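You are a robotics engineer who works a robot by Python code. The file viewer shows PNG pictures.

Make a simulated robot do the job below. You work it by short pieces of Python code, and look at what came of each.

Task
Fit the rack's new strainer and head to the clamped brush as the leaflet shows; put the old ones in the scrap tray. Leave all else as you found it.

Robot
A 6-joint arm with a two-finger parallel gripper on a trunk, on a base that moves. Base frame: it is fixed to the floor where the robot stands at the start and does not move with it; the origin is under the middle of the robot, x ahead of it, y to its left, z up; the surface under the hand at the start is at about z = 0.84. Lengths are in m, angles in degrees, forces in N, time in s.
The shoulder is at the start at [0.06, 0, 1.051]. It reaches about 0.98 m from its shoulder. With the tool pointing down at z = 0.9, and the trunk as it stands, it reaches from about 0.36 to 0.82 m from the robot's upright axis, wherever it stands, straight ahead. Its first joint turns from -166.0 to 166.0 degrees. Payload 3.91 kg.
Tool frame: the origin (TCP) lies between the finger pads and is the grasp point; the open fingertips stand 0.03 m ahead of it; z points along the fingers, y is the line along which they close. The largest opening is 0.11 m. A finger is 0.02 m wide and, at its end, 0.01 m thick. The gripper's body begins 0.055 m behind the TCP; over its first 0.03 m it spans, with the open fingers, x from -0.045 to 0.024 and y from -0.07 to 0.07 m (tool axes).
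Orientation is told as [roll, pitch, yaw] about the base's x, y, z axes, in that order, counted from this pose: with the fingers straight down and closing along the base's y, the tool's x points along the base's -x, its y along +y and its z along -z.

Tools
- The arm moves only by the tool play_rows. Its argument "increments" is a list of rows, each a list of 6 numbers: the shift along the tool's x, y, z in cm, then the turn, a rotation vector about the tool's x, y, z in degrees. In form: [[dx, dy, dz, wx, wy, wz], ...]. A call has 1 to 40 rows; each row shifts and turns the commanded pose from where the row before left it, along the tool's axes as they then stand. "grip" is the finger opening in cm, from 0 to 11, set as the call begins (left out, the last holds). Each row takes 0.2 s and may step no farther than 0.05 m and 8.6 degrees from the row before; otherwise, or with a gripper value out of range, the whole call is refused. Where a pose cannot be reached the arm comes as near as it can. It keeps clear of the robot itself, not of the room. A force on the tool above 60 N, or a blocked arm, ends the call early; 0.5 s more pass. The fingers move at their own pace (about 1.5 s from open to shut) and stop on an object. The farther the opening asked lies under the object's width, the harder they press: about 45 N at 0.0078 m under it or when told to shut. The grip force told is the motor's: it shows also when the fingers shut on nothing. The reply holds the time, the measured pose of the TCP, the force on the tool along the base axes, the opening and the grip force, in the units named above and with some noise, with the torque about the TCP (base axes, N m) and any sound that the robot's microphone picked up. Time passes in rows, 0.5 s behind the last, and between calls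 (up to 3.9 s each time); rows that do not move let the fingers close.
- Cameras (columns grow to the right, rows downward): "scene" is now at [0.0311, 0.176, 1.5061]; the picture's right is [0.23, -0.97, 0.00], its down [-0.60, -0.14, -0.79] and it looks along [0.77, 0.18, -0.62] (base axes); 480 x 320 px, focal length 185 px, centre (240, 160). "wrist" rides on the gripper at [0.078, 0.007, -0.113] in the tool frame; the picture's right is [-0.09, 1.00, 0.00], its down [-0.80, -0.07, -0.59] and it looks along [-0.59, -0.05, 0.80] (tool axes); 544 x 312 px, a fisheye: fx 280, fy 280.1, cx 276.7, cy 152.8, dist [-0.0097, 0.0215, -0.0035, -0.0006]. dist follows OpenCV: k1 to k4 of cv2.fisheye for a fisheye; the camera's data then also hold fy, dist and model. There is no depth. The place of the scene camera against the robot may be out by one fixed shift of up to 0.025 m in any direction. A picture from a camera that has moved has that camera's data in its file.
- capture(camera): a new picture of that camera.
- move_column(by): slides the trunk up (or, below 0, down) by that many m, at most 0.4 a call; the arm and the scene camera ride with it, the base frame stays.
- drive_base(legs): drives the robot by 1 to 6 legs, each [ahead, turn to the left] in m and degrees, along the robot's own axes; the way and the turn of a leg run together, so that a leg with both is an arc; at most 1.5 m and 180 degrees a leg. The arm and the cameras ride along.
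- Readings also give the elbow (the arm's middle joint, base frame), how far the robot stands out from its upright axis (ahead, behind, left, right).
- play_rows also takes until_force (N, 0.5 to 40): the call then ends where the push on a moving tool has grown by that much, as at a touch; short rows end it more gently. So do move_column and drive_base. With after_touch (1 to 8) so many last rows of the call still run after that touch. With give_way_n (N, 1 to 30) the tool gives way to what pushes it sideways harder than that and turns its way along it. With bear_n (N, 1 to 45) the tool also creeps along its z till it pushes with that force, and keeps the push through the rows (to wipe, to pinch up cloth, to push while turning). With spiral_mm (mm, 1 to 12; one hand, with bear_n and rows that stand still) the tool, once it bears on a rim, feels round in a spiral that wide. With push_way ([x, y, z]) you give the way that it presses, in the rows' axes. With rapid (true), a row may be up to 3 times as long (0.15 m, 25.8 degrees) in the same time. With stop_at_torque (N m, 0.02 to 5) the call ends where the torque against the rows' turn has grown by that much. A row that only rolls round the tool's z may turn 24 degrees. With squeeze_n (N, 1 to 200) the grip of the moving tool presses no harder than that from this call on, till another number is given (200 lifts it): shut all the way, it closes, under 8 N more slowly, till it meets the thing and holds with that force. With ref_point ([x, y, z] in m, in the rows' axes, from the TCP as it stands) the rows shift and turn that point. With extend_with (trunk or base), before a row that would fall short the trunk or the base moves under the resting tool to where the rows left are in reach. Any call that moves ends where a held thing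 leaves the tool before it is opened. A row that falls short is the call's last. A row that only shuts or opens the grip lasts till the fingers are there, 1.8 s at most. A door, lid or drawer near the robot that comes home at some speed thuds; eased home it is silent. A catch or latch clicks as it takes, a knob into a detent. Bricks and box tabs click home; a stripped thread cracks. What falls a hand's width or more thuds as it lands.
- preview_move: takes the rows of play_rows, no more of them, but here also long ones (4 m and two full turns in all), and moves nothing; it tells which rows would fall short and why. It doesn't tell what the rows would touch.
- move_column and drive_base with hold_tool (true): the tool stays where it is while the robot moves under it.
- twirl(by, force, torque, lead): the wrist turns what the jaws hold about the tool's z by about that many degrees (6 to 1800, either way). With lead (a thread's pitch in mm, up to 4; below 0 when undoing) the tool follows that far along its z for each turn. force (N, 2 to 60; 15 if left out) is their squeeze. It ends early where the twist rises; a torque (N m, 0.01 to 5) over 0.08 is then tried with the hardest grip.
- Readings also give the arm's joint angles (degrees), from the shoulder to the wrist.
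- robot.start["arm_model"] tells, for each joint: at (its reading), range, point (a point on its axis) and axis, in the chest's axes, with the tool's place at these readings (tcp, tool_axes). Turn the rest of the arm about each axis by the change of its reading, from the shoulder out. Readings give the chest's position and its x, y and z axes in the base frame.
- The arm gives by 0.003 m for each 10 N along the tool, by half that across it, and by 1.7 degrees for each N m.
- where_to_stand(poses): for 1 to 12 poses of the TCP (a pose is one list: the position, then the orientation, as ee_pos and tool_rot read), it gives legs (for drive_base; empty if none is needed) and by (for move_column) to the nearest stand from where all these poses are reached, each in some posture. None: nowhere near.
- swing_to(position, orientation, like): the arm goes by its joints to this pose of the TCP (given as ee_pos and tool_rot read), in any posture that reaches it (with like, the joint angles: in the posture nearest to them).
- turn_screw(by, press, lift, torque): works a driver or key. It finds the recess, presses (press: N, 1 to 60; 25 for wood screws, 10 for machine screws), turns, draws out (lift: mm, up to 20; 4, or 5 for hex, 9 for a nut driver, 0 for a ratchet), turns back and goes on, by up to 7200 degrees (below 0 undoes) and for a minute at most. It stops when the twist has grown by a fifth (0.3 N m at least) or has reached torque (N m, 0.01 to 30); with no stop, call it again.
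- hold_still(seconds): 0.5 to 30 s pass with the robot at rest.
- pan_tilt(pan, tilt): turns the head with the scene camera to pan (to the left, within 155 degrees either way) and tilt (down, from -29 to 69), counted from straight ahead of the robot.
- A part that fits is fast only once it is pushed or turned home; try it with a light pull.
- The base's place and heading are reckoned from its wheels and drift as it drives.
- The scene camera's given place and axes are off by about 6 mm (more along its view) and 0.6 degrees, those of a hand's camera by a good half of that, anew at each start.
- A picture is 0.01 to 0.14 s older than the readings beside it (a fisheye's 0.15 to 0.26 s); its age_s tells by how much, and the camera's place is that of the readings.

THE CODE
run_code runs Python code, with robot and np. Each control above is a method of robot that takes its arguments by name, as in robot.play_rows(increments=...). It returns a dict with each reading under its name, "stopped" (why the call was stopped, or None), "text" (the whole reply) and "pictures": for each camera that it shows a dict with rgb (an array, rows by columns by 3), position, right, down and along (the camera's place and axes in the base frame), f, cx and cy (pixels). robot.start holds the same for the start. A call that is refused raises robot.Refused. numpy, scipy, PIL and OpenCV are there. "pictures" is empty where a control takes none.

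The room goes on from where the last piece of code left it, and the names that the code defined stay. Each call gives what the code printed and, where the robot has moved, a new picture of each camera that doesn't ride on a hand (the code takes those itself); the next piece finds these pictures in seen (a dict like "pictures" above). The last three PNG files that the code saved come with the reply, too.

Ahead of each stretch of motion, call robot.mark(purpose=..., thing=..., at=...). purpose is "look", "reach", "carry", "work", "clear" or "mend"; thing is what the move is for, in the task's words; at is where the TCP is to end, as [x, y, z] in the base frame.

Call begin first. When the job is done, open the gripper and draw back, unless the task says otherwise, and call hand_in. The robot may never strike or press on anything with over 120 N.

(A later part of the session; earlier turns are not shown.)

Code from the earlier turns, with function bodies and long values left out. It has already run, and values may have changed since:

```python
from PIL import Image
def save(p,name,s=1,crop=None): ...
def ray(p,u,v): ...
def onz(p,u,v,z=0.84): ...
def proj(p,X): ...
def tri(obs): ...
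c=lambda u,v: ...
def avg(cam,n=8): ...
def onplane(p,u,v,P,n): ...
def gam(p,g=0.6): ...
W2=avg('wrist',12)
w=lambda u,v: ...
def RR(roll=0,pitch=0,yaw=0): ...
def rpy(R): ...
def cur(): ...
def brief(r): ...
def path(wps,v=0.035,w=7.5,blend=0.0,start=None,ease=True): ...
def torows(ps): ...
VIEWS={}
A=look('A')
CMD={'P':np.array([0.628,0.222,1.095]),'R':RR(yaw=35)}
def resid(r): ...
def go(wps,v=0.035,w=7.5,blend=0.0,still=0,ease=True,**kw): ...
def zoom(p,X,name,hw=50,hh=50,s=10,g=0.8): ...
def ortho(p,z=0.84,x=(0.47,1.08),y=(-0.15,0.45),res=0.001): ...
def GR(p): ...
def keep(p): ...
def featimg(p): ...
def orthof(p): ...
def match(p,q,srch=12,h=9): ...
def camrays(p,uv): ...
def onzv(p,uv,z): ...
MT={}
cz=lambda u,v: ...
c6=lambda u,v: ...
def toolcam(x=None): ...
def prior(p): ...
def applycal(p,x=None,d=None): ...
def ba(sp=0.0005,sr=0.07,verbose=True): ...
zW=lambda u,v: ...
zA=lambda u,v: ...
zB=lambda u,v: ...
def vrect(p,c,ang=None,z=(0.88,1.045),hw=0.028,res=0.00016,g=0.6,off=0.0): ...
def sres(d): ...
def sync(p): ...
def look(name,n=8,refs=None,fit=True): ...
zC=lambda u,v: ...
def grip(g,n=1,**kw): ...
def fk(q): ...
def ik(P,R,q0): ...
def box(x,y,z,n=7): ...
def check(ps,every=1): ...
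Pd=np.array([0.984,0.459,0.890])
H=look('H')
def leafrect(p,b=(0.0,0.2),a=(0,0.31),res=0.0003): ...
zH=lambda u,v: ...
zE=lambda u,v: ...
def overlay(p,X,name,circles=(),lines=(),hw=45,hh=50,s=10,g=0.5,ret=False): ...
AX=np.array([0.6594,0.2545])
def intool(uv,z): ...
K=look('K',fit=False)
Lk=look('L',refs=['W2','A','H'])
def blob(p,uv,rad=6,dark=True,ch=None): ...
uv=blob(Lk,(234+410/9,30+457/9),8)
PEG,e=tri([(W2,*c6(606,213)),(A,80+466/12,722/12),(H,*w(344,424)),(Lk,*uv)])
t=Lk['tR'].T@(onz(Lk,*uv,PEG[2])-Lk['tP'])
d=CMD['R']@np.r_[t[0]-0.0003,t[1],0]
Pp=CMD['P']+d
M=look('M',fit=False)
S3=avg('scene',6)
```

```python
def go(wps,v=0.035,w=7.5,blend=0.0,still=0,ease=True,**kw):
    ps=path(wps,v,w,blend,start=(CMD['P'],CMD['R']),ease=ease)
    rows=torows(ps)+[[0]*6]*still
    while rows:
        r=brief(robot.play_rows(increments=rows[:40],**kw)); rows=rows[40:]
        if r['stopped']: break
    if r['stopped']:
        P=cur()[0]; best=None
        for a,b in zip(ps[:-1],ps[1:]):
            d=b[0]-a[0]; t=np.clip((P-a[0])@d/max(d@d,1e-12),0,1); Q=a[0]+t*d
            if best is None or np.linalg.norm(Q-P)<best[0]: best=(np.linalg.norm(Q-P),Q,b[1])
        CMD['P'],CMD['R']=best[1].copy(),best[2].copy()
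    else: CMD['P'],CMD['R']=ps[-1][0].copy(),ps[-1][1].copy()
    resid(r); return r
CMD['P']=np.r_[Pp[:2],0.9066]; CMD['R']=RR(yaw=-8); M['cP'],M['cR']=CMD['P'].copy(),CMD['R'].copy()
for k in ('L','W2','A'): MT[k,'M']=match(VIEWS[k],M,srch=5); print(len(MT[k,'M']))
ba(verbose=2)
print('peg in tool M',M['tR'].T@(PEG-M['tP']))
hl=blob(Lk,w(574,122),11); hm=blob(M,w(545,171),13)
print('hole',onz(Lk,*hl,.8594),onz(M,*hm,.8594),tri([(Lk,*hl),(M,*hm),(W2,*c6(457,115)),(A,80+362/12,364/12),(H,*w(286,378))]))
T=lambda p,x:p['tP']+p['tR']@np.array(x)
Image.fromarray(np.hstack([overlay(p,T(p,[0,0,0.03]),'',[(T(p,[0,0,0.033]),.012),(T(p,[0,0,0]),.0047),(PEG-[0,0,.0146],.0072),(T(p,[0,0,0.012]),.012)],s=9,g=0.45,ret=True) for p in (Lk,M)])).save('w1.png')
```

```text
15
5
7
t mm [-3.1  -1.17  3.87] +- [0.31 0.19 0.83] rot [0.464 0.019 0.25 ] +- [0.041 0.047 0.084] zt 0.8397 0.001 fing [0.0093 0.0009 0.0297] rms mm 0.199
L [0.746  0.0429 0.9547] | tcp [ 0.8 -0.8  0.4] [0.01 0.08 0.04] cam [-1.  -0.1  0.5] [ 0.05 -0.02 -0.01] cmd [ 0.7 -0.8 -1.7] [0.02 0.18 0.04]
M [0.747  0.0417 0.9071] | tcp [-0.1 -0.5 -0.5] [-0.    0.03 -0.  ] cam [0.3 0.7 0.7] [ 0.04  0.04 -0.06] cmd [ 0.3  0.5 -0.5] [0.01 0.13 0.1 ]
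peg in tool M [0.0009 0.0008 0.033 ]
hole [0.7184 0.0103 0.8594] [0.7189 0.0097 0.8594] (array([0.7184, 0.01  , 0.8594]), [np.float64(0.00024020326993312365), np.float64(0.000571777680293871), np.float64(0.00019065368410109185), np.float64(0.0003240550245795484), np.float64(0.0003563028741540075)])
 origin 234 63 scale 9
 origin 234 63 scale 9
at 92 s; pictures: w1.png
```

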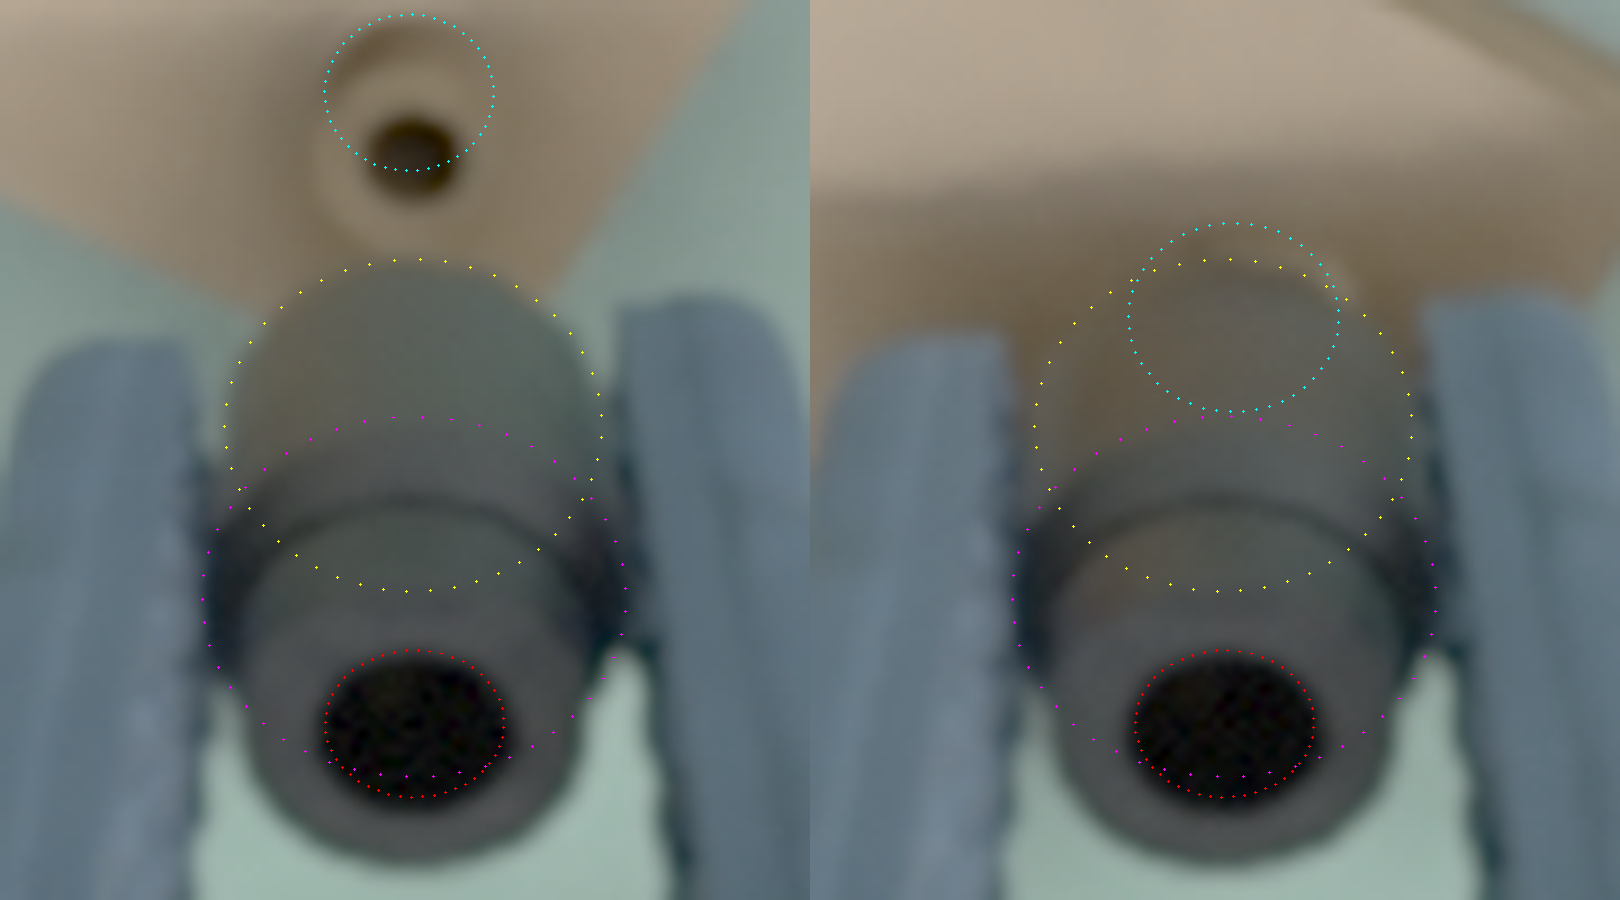

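```python
P1=CMD['P']+CMD['R']@[0.0007,0.0007,-0.001]
r=go([(P1,None)],still=1)
r=go([(np.r_[P1[:2],0.889],None)],v=0.002,until_force=4,ease=False)
M2=look('M2',refs=['L','M']); print('peg in tool',M2['tR'].T@(PEG-M2['tP']))
overlay(M2,T(M2,[0,0,0.03]),'w1.png',[(T(M2,[0,0,0.033]),.012),(T(M2,[0,0,0]),.0047),(PEG-[0,0,.0146],.0075)],s=9,g=0.45)
```

```text
t: 92.8 | ee_pos: [0.7478, 0.0423, 0.9075] | tool_rot: [0.0, -0.1, -8.1] | wrist_force: [-0.6, 0.2, 0.5] | torque: [-0.03, -0.01, 0.03] | gripper_width: 0.0245 | grip_force: 14.3 | joint angles: [11.5, 31.1, 0.0, 109.4, 0.1, 39.5, -11.0] | joints allow a turn about the tool's z of: [180.0, -160.0] | stopped: None
   meas-cmd mm [ 1.2 -0.7 -0.1] deg [-0.01 -0.1  -0.1 ]
t: 93.8 | ee_pos: [0.7477, 0.0421, 0.9065] | tool_rot: [0.0, -0.1, -8.1] | wrist_force: [0.3, 0.1, 0.8] | torque: [0.02, 0.04, -0.01] | gripper_width: 0.0245 | grip_force: 14.4 | joint angles: [11.5, 31.1, 0.0, 109.4, 0.1, 39.4, -11.0] | joints allow a turn about the tool's z of: [180.0, -160.0] | stopped in row 3: the force on the tool changed by as much as was asked; the commanded pose now lies on the row's line, as far along as the tool got | stopped: stopped in row 3: the force on the tool changed by as much as was asked; the commanded pose now lies on the row's line, as far along as the tool got
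   meas-cmd mm [ 1.1 -0.9  0. ] deg [-0.01 -0.1  -0.1 ]
{'L': 17, 'M': 17}
t mm [-3.09 -1.16  3.88] +- [0.3  0.18 0.83] rot [0.471 0.015 0.247] +- [0.04  0.046 0.08 ] zt 0.8399 0.001 fing [0.0093 0.0009 0.0297] rms mm 0.197
M2 [0.747  0.0428 0.9071] | tcp [ 0.7 -0.7 -0.6] [ 0.03  0.04 -0.  ] cam [-0.5  0.7  0.9] [ 0.05 -0.04 -0.03] cmd [-0.4  0.2 -0.6] [0.04 0.14 0.1 ]
peg in tool [ 0.0008 -0.0002  0.033 ]
w1.png origin 234 63 scale 9
at 94 s; pictures: scene, w1.png
```

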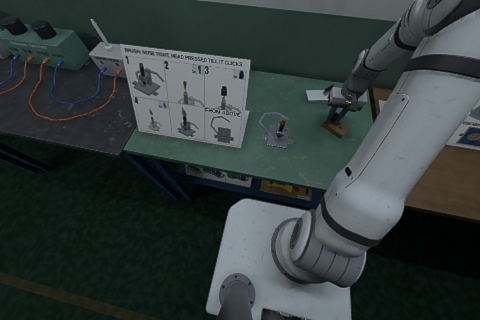

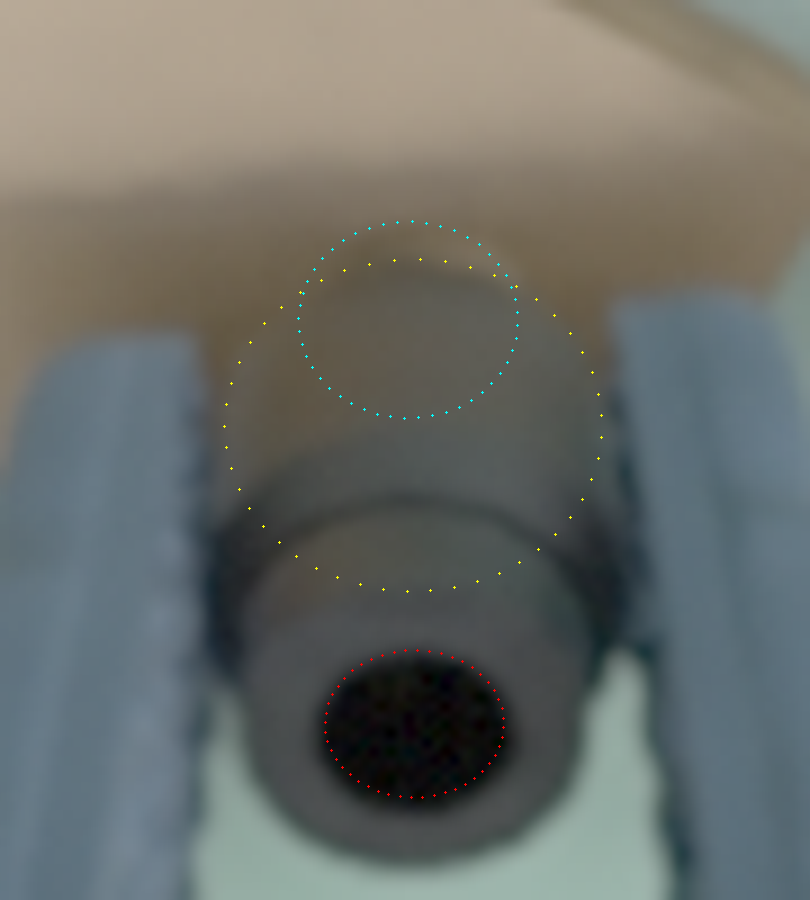

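```python
NP=np.array([0.697,0.115])
robot.mark(purpose='carry',thing="the brush's nose",at=[*NP,0.873])
r=go([(CMD['P']+[0,0,0.014],None),([*NP,0.918],None),([*NP,0.881],None)],v=0.02,blend=0.4)
r=go([([*NP,0.866],None)],v=0.002,until_force=3,ease=False)
```

```text
t: 95.9 | ee_pos: [0.6973, 0.1153, 0.8811] | tool_rot: [0.0, -0.1, -8.1] | wrist_force: [0.3, -0.1, 0.5] | torque: [0.0, -0.01, 0.0] | gripper_width: 0.0245 | grip_force: 14.4 | joint angles: [4.7, 27.5, 0.0, 122.5, 0.1, 29.9, -4.1] | joints allow a turn about the tool's z of: [170.0, -170.0] | stopped: None
   meas-cmd mm [0.3 0.3 0.1] deg [-0.01 -0.1  -0.1 ]
t: 97.8 | ee_pos: [0.6972, 0.1147, 0.8721] | tool_rot: [0.0, -0.1, -8.1] | wrist_force: [-0.2, 0.6, 1.1] | torque: [-0.02, -0.02, 0.02] | gripper_width: 0.0245 | grip_force: 14.5 | joint angles: [4.7, 28.6, 0.0, 122.8, 0.1, 28.5, -4.1] | joints allow a turn about the tool's z of: [170.0, -170.0] | stopped in row 7: the force on the tool changed by as much as was asked; the commanded pose now lies on the row's line, as far along as the tool got | stopped: stopped in row 7: the force on the tool changed by as much as was asked; the commanded pose now lies on the row's line, as far along as the tool got
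   meas-cmd mm [ 0.2 -0.3  0. ] deg [-0.01 -0.1  -0.1 ]
at 98 s; pictures: scene
```

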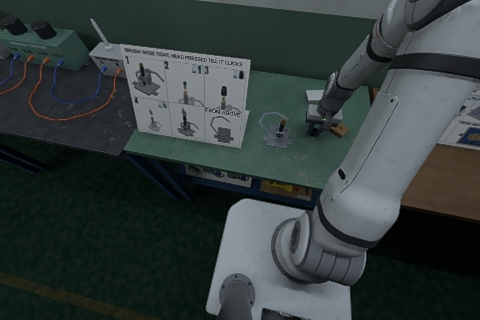

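```python
NOSE_CMD=CMD['P'].copy()
robot.mark(purpose='clear',thing="the brush's nose",at=[*NP,0.95])
r=grip(3.6,n=2)
N0=look('N0',refs=['L','W2','A','H']); overlay(N0,T(N0,[0,0,0.03]),'w2.png',[(T(N0,[0,0,0.033]),.012),(T(N0,[0,0,0]),.0047)],s=6,g=0.45)
robot.mark(purpose='reach',thing="the old strainer",at=[*AX,0.98])
YS=60
wps=[([*NP,0.93],None),([0.69,0.135,1.03],RR(yaw=15)),([0.654,0.246,1.022],RR(yaw=YS))]
r=go(wps,blend=0.6,still=2)
O=look('O',refs=['H','I','C','D','A']); save(O,'w0.png',2.5); zoom(O,[*AX,0.94],'w1.png',40,45,11,0.7)
```

```text
t: 98.5 | ee_pos: [0.6973, 0.1147, 0.8718] | tool_rot: [0.0, -0.1, -8.1] | wrist_force: [-0.2, -0.1, 0.6] | mean force: [-0.25, 0.04, 0.52] | torque: [0.0, 0.05, 0.0] | gripper_width: 0.0359 | grip_force: 0.0 | joint angles: [4.7, 28.7, 0.0, 122.7, 0.1, 28.5, -4.1] | joints allow a turn about the tool's z of: [170.0, -170.0] | stopped: None
   meas-cmd mm [ 0.3 -0.3 -0.3] deg [-0.01 -0.1  -0.1 ]
{'W2': 4, 'L': 7, 'H': 5, 'A': 2}
t mm [-3.01 -1.15  3.77] +- [0.29 0.17 0.82] rot [0.477 0.011 0.237] +- [0.037 0.044 0.08 ] zt 0.84 0.001 fing [0.0094 0.0009 0.0298] rms mm 0.197
N0 [0.6966 0.1148 0.8718] | tcp [ 0.7 -0.1 -0. ] [-0.05 -0.   -0.05] cam [ 0.7 -0.6  0.3] [ 0.04 -0.01 -0.05] cmd [0.4 0.2 0.3] [-0.03  0.1   0.05]
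w2.png origin 234 63 scale 6
t: 101.6 | ee_pos: [0.6555, 0.2468, 1.0208] | tool_rot: [0.0, 0.1, 60.1] | wrist_force: [-0.4, 0.2, 0.1] | mean force: [0.19, 0.81, -0.44] | torque: [0.02, -0.02, 0.01] | gripper_width: 0.0359 | grip_force: 0.1 | joint angles: [-13.5, 6.6, 0.0, 125.0, -0.1, 48.4, -54.0] | joints allow a turn about the tool's z of: [220.0, -110.0] | stopped: None
   meas-cmd mm [ 1.5  0.8 -1.2] deg [-0.09  0.05  0.1 ]
{'C': 33, 'I': 2, 'A': 28, 'H': 1, 'D': 34}
t mm [-3.07 -1.05  3.8 ] +- [0.28 0.17 0.82] rot [0.496 0.024 0.267] +- [0.035 0.042 0.079] zt 0.84 0.001 fing [0.0094 0.0009 0.0297] rms mm 0.196
O [0.6536 0.2462 1.0221] | tcp [ 1.9  0.6 -1.3] [0.12 0.07 0.13] cam [-0.7 -0.8 -0.5] [ 0.17 -0.04  0.02] cmd [ 0.4 -0.2 -0.1] [0.2  0.02 0.03]
w1.png origin 240 47 scale 11
at 102 s; pictures: scene, w2.png, w0.png, w1.png
```

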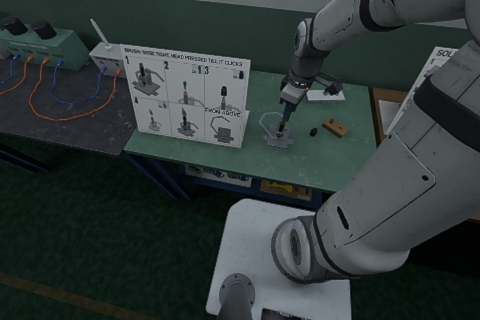

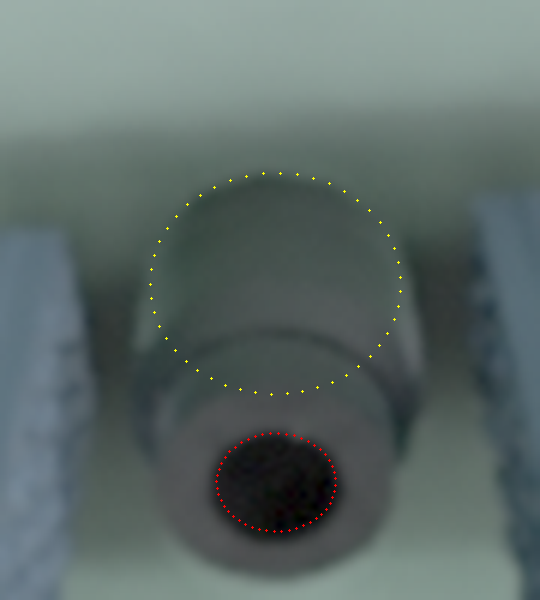

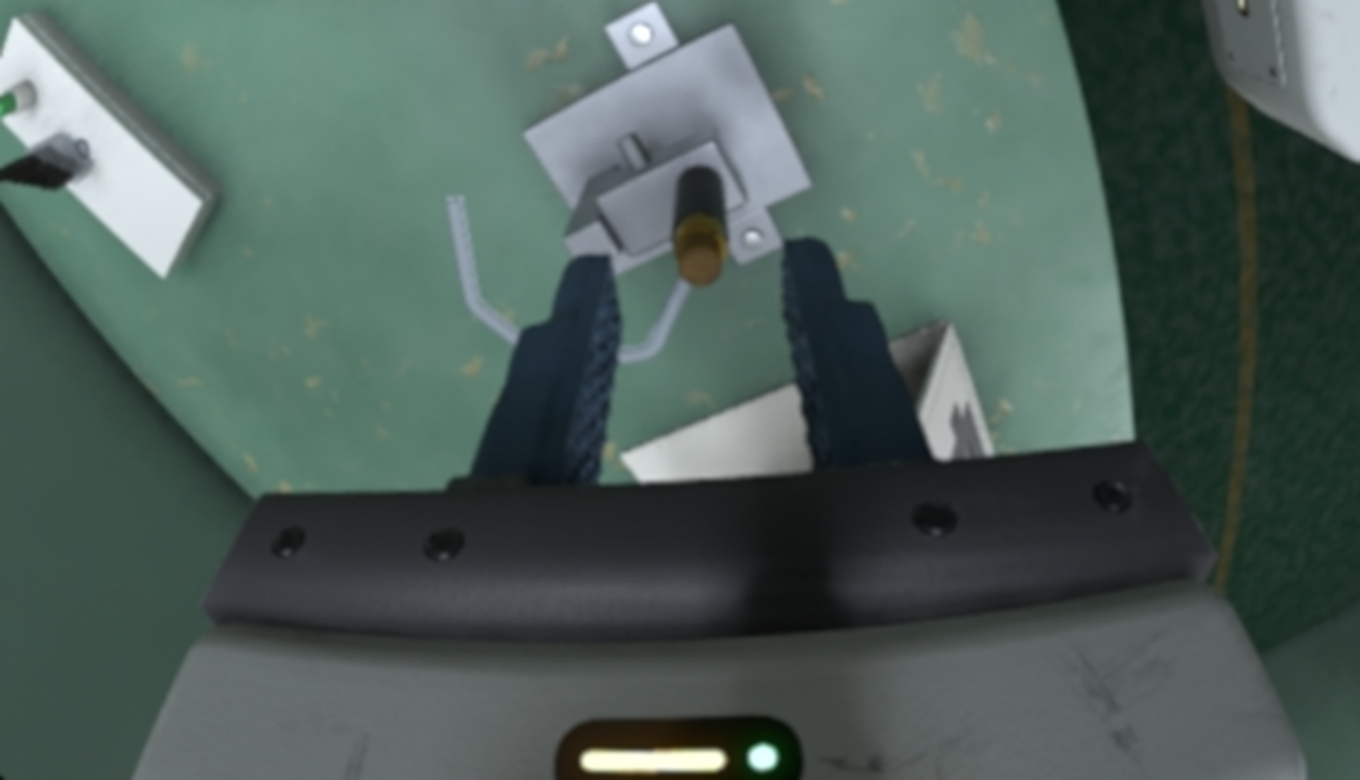

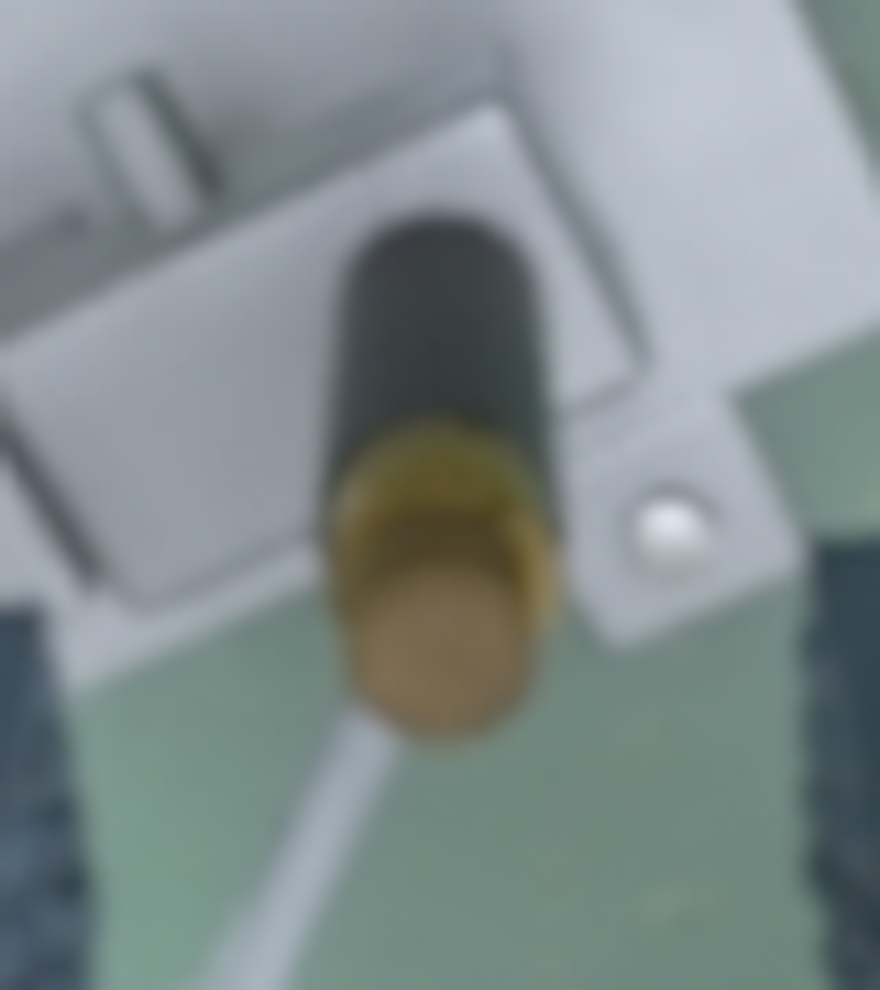

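```python
zO=lambda u,v:(240+u/11,47+v/11)
def onaxis(p,uv,c,rad=0):
    d=np.r_[np.array(c[:2])-p['position'][:2],0]; d/=np.linalg.norm(d)
    return onplane(p,*uv,np.r_[c[:2],0]-rad*d,d)
print('top ctr',onaxis(O,zO(442,655),AX),'dia',np.linalg.norm(onaxis(O,zO(349,655),AX)-onaxis(O,zO(536,655),AX)))
print('knob foot',onaxis(O,zO(440,503),AX,0.0056),'brass top',onaxis(O,zO(440,480),AX,0.007),'brass foot',onaxis(O,zO(440,425),AX,0.007))
cs=[([*AX,0.9615],.0056),([*AX,0.9485],.0056),([*AX,0.9485],.007),([*AX,0.938],.0075)]
Image.fromarray(np.hstack([overlay(p,[*AX,0.94],'',cs,hw=30,hh=40,ret=True,s=11,g=0.7) for p in (O,K)])).save('w1.png')
save(gam(O,0.7),'w2.png',12,(0,0,100,115))
```

```text
top ctr [0.6593 0.2546 0.9634] dia 0.011390999115875928
knob foot [0.6562 0.2499 0.9531] brass top [0.6554 0.2487 0.9527] brass foot [0.6554 0.2487 0.9436]
 origin 250 52 scale 11
 origin 250 36 scale 11
at 102 s; pictures: w1.png, w2.png
```

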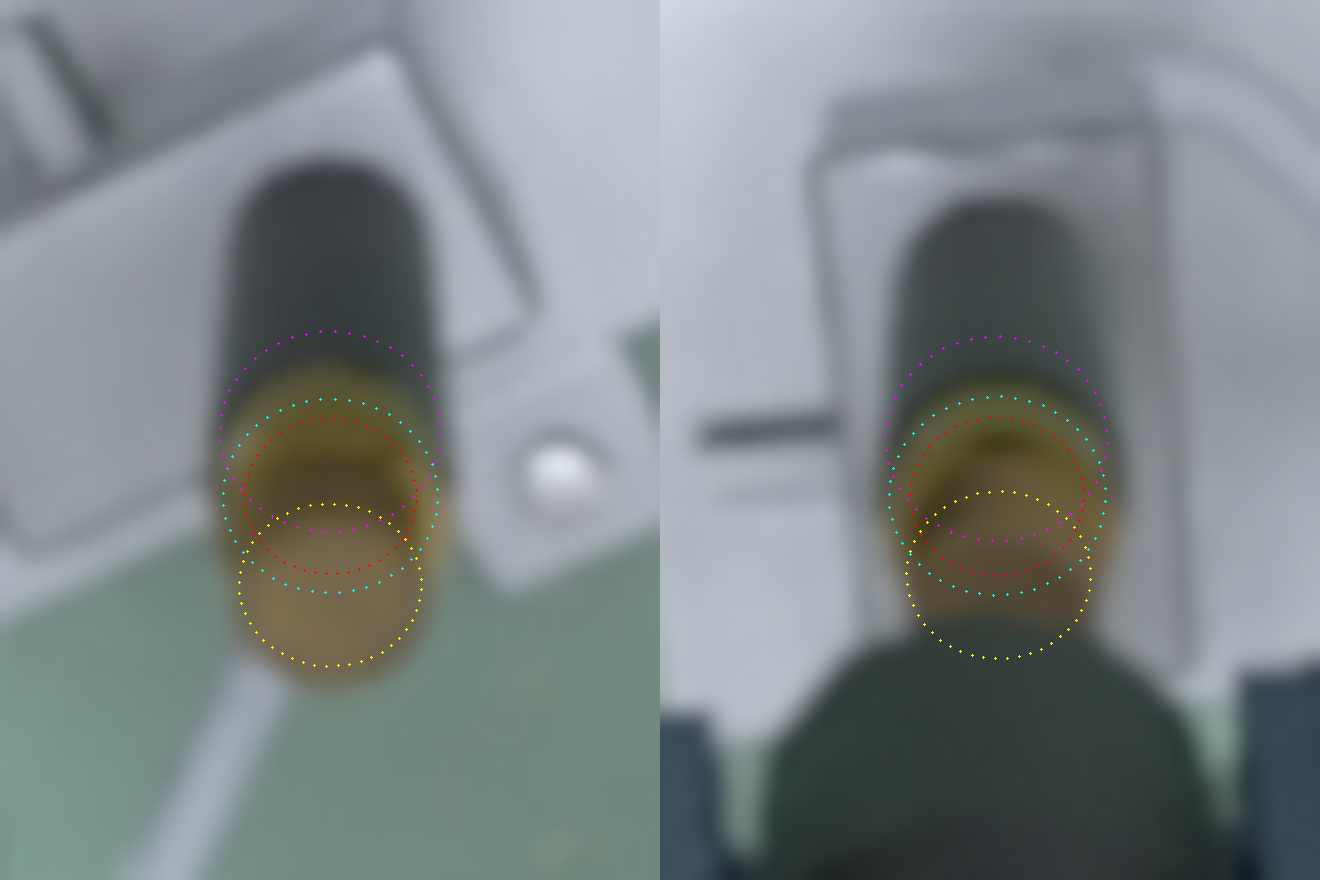

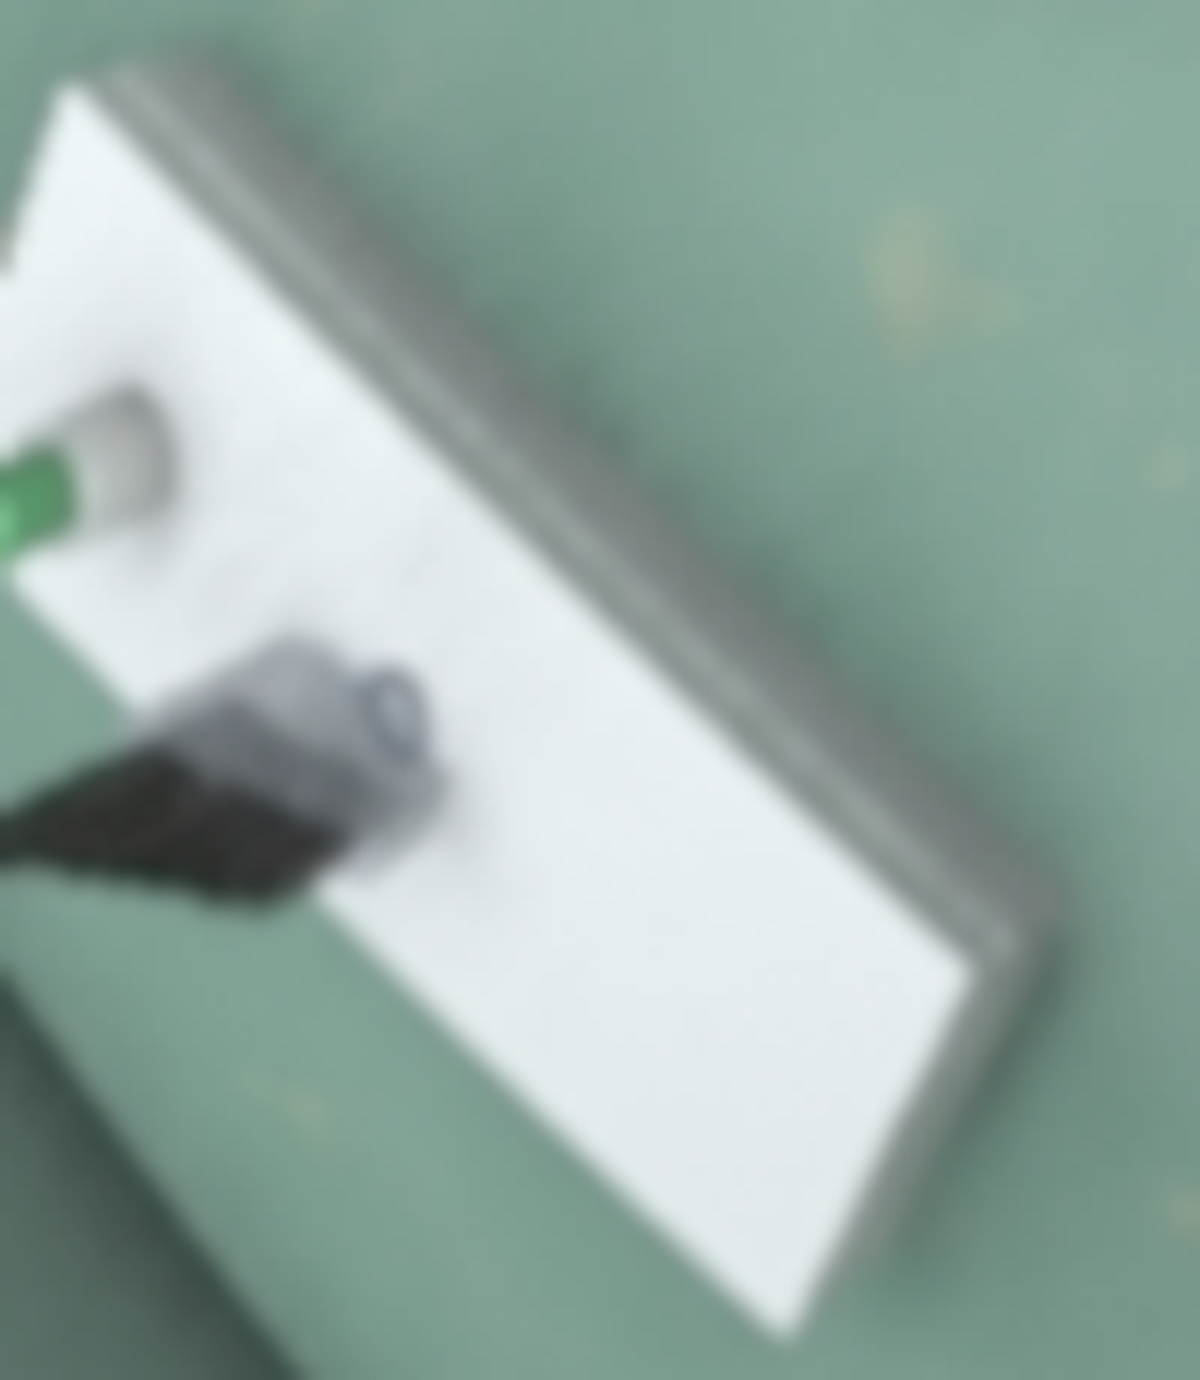

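```python
r=go([([*AX,1.003],RR(yaw=YS)),([*AX,0.9842],None)],v=0.012,blend=0.3,grip=2.2)
r=grip(0,n=3,squeeze_n=15)
Pq=look('P',refs=['O','C','D','A']); print('axis in tool',Pq['tR'].T@(np.r_[AX,0.9635]-Pq['tP']))
overlay(Pq,T(Pq,[0,0,0.03]),'w1.png',[(T(Pq,[0,0,0.0207]),.0057),([*AX,0.9635],.0057),([*AX,0.952],.007)],s=10,g=0.6)
```

```text
t: 103.4 | ee_pos: [0.6597, 0.253, 0.9841] | tool_rot: [0.0, 0.1, 60.0] | wrist_force: [-0.5, -0.3, -1.0] | torque: [0.01, 0.02, -0.01] | gripper_width: 0.0211 | grip_force: 0.1 | joint angles: [-14.5, 11.0, 0.0, 126.4, -0.1, 42.6, -52.9] | joints allow a turn about the tool's z of: [220.0, -120.0] | stopped: None
   meas-cmd mm [ 0.3 -1.5 -0.1] deg [-0.09  0.05  0.  ]
t: 105.0 | ee_pos: [0.66, 0.2531, 0.9845] | tool_rot: [0.1, 0.1, 60.0] | wrist_force: [-0.1, 0.6, 0.5] | mean force: [0.12, -0.01, -0.3] | torque: [0.03, 0.04, 0.01] | gripper_width: 0.0108 | grip_force: 21.4 | joint angles: [-14.5, 11.1, 0.0, 126.3, -0.1, 42.7, -52.9] | joints allow a turn about the tool's z of: [220.0, -120.0] | stopped: None
   meas-cmd mm [ 0.6 -1.4  0.3] deg [-0.04  0.14 -0.  ]
{'O': 37, 'D': 34, 'C': 33, 'A': 26}
t mm [-3.07 -1.08  3.84] +- [0.27 0.16 0.81] rot [0.489 0.017 0.257] +- [0.034 0.04  0.077] zt 0.8401 0.0009 fing [0.0094 0.0009 0.0297] rms mm 0.19
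P [0.6597 0.2535 0.9845] | tcp [ 0.3 -0.4 -0. ] [-0.03  0.03 -0.03] cam [-0.4 -0.3  0.7] [-0.04 -0.09 -0.08] cmd [-0.3  1.  -0.3] [ 0.   -0.11 -0.03]
axis in tool [-0.0007  0.0008  0.021 ]
w1.png origin 234 63 scale 10
at 105 s; pictures: scene, w1.png
```

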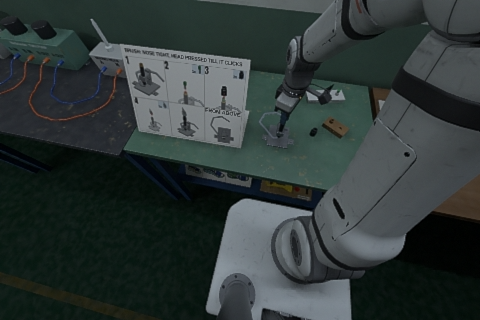

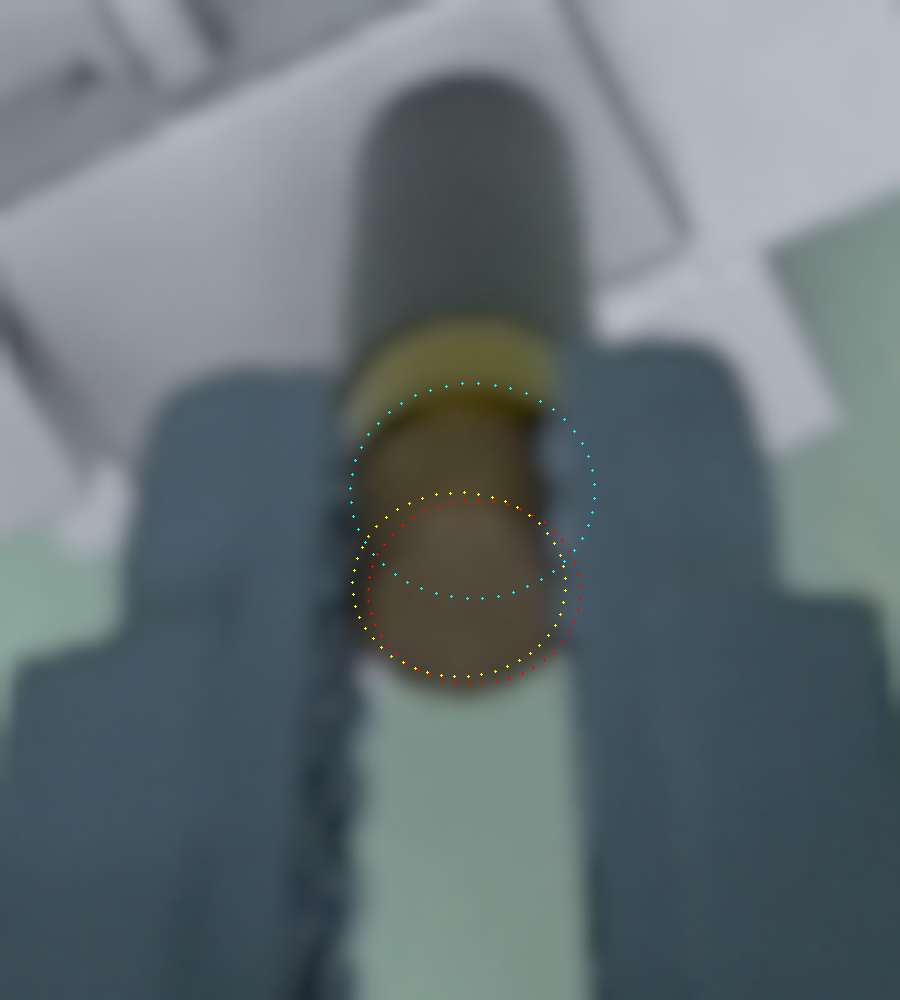

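```python
robot.mark(purpose='work',thing="the old strainer",at=[*AX,1.035])
r=go([([*AX,1.035],None)],v=0.005,until_force=12,ease=False,still=1)
Q=look('Q',refs=['O','P','C','A'])
overlay(Q,T(Q,[0,0,0.05]),'w1.png',[(T(Q,[0,0,0.0207]),.0057),([*AX,0.952],.0035),([*AX,0.952],.007)],s=10,g=0.6)
S3=avg('scene',8); save(gam(S3,0.7),'s1.png',14,(245,75,325,155))
```

```text
t: 107.6 | ee_pos: [0.6591, 0.2533, 1.0342] | tool_rot: [0.0, 0.1, 60.0] | wrist_force: [-0.6, 0.2, 0.4] | torque: [0.02, 0.01, 0.0] | gripper_width: 0.0108 | grip_force: 20.9 | joint angles: [-14.5, 6.3, 0.0, 122.9, -0.1, 50.9, -52.9] | joints allow a turn about the tool's z of: [220.0, -120.0] | stopped: None
   meas-cmd mm [-0.3 -1.2 -0.8] deg [-0.09  0.05  0.  ]
{'P': 37, 'O': 38, 'C': 36, 'A': 28}
t mm [-3.09 -1.12  3.87] +- [0.26 0.16 0.81] rot [0.483 0.018 0.246] +- [0.033 0.039 0.076] zt 0.8401 0.0009 fing [0.0093 0.0009 0.0297] rms mm 0.19
Q [0.6594 0.2538 1.0328] | tcp [-0.3 -0.5  1.4] [-0.03  0.02 -0.01] cam [-0.2  0.1  2.9] [ 0.02  0.03 -0.04] cmd [0.  0.7 2.2] [ 0.06 -0.03 -0.01]
w1.png origin 234 48 scale 10
at 108 s; pictures: scene, w1.png, s1.png
```

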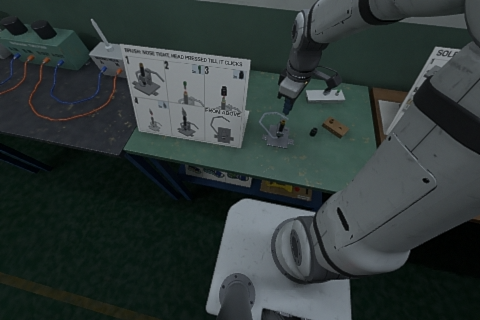

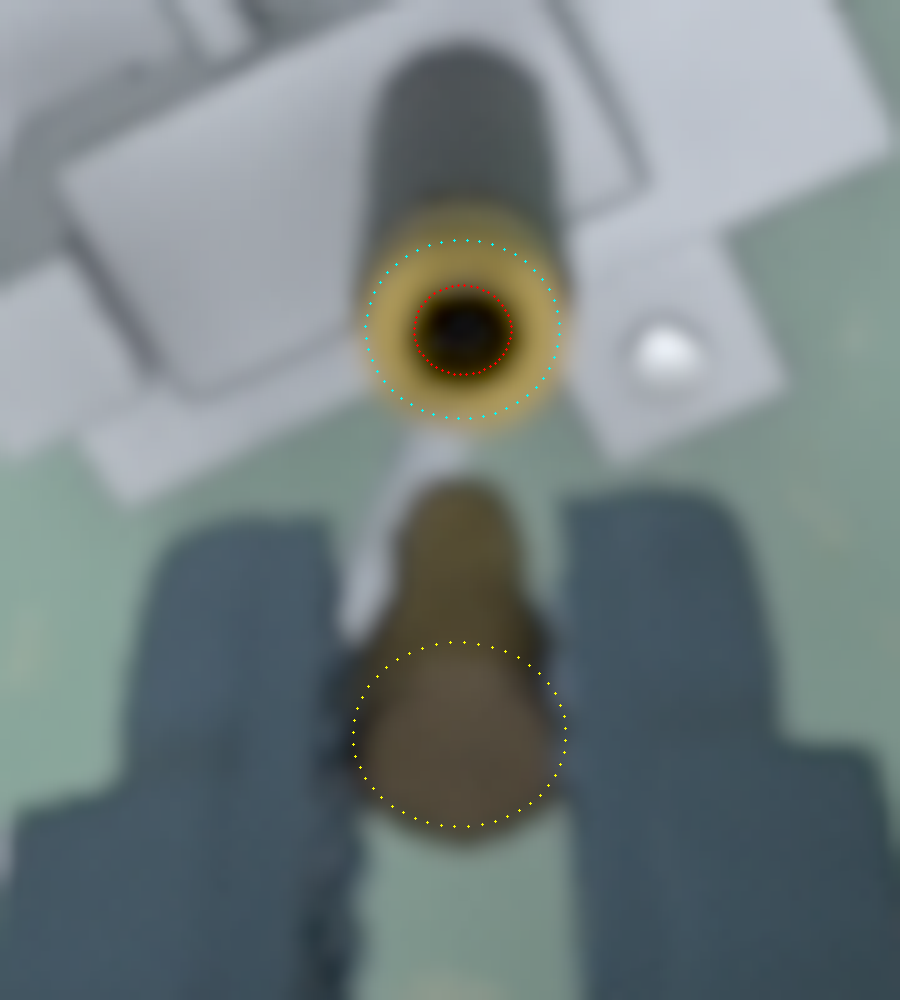

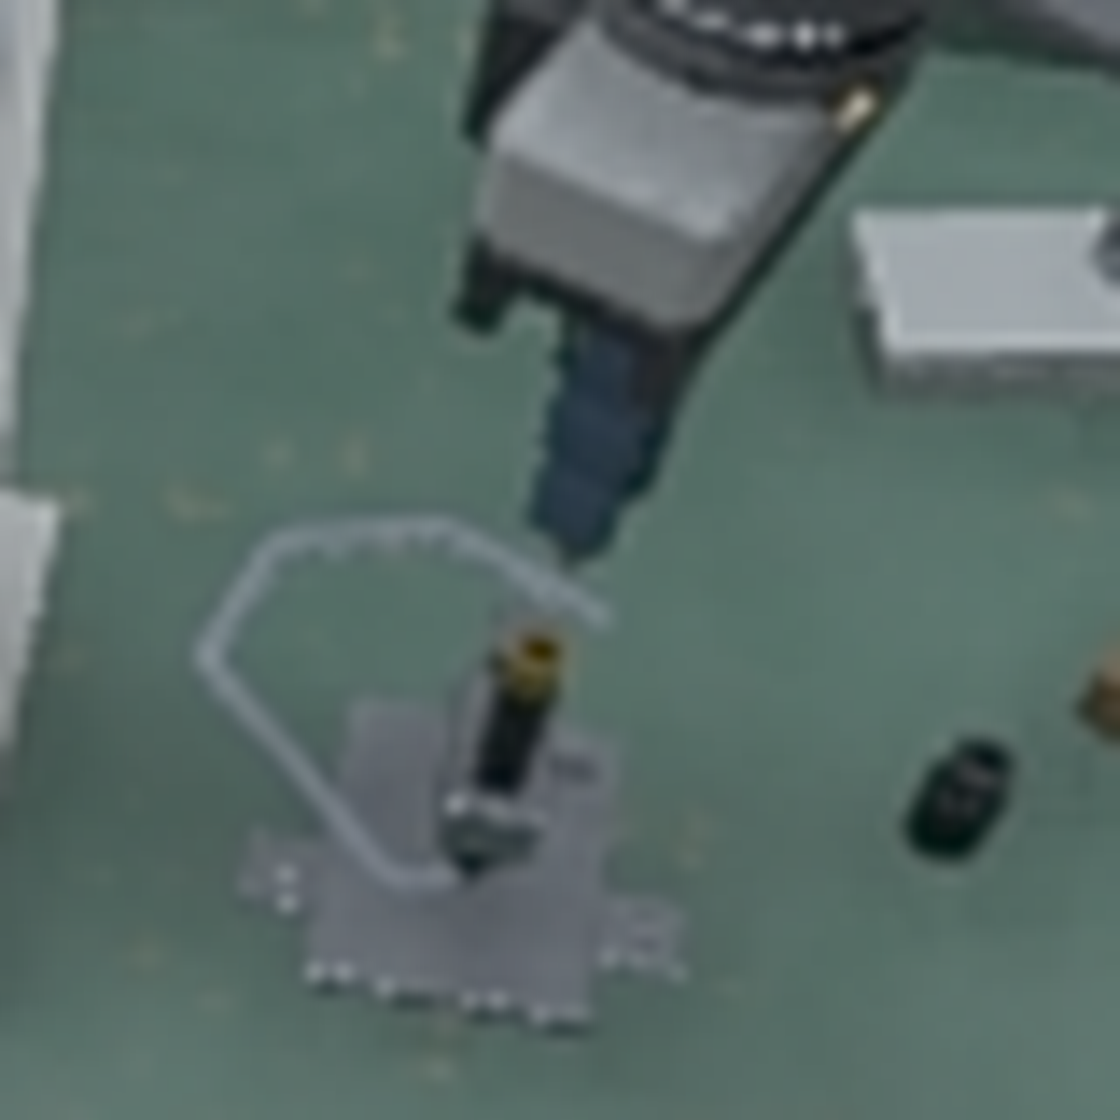

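```python
robot.mark(purpose='carry',thing='the old strainer',at=list(Pd))
RT2=RR(pitch=-36,yaw=52)
wps=[([0.70,0.25,1.045],None),([0.85,0.265,1.04],RR(pitch=-15,yaw=58)),([0.968,0.436,0.962],RT2)]
ps=path(wps,blend=1.0,start=(CMD['P'],CMD['R'])); check(ps,3)
r=go(wps,blend=1.0,still=1)
U=look('U',fit=False); save(gam(U,0.8),'w0.png',2.5); save(gam(U,0.6),'w1.png',10,(210,0,340,100))
```

```text
0 [0.659 0.254 1.035] [-14.   6.   0. 123.   0.  51. -53.] err 0.0 arm-leaf 0.122 hand-leaf 0.103 wall 0.294 zmin 1.005
3 [0.729 0.254 1.043] [-12.  14.   0. 112.   3.  53. -57.] err 0.0 arm-leaf 0.105 hand-leaf 0.076 wall 0.227 zmin 1.012
6 [0.828 0.267 1.039] [-10.  24.   0.  98.  14.  52. -64.] err 0.0 arm-leaf 0.116 hand-leaf 0.055 wall 0.137 zmin 1.007
9 [0.894 0.329 1.011] [-13.  33.   0.  90.  25.  45. -66.] err 0.0 arm-leaf 0.100 hand-leaf 0.070 wall 0.086 zmin 0.979
12 [0.948 0.407 0.975] [-18.  42.   0.  83.  37.  36. -69.] err 0.0 arm-leaf 0.086 hand-leaf 0.083 wall 0.049 zmin 0.944
14 [0.968 0.436 0.962] [-20.  45.   0.  79.  43.  34. -71.] err 0.0 arm-leaf 0.070 hand-leaf 0.103 wall 0.035 zmin 0.932
t: 110.8 | ee_pos: [0.9671, 0.4363, 0.9617] | tool_rot: [0.0, -36.1, 52.0] | wrist_force: [0.7, 0.3, 0.3] | torque: [0.03, 0.01, -0.05] | gripper_width: 0.0108 | grip_force: 20.5 | joint angles: [-19.6, 45.0, 0.0, 79.5, 42.6, 33.9, -71.4] | joints allow a turn about the tool's z of: [240.0, -100.0] | stopped: None
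   meas-cmd mm [-0.9  0.3 -0.3] deg [ 0.08 -0.06 -0.  ]
at 111 s; pictures: scene, w0.png, w1.png
```

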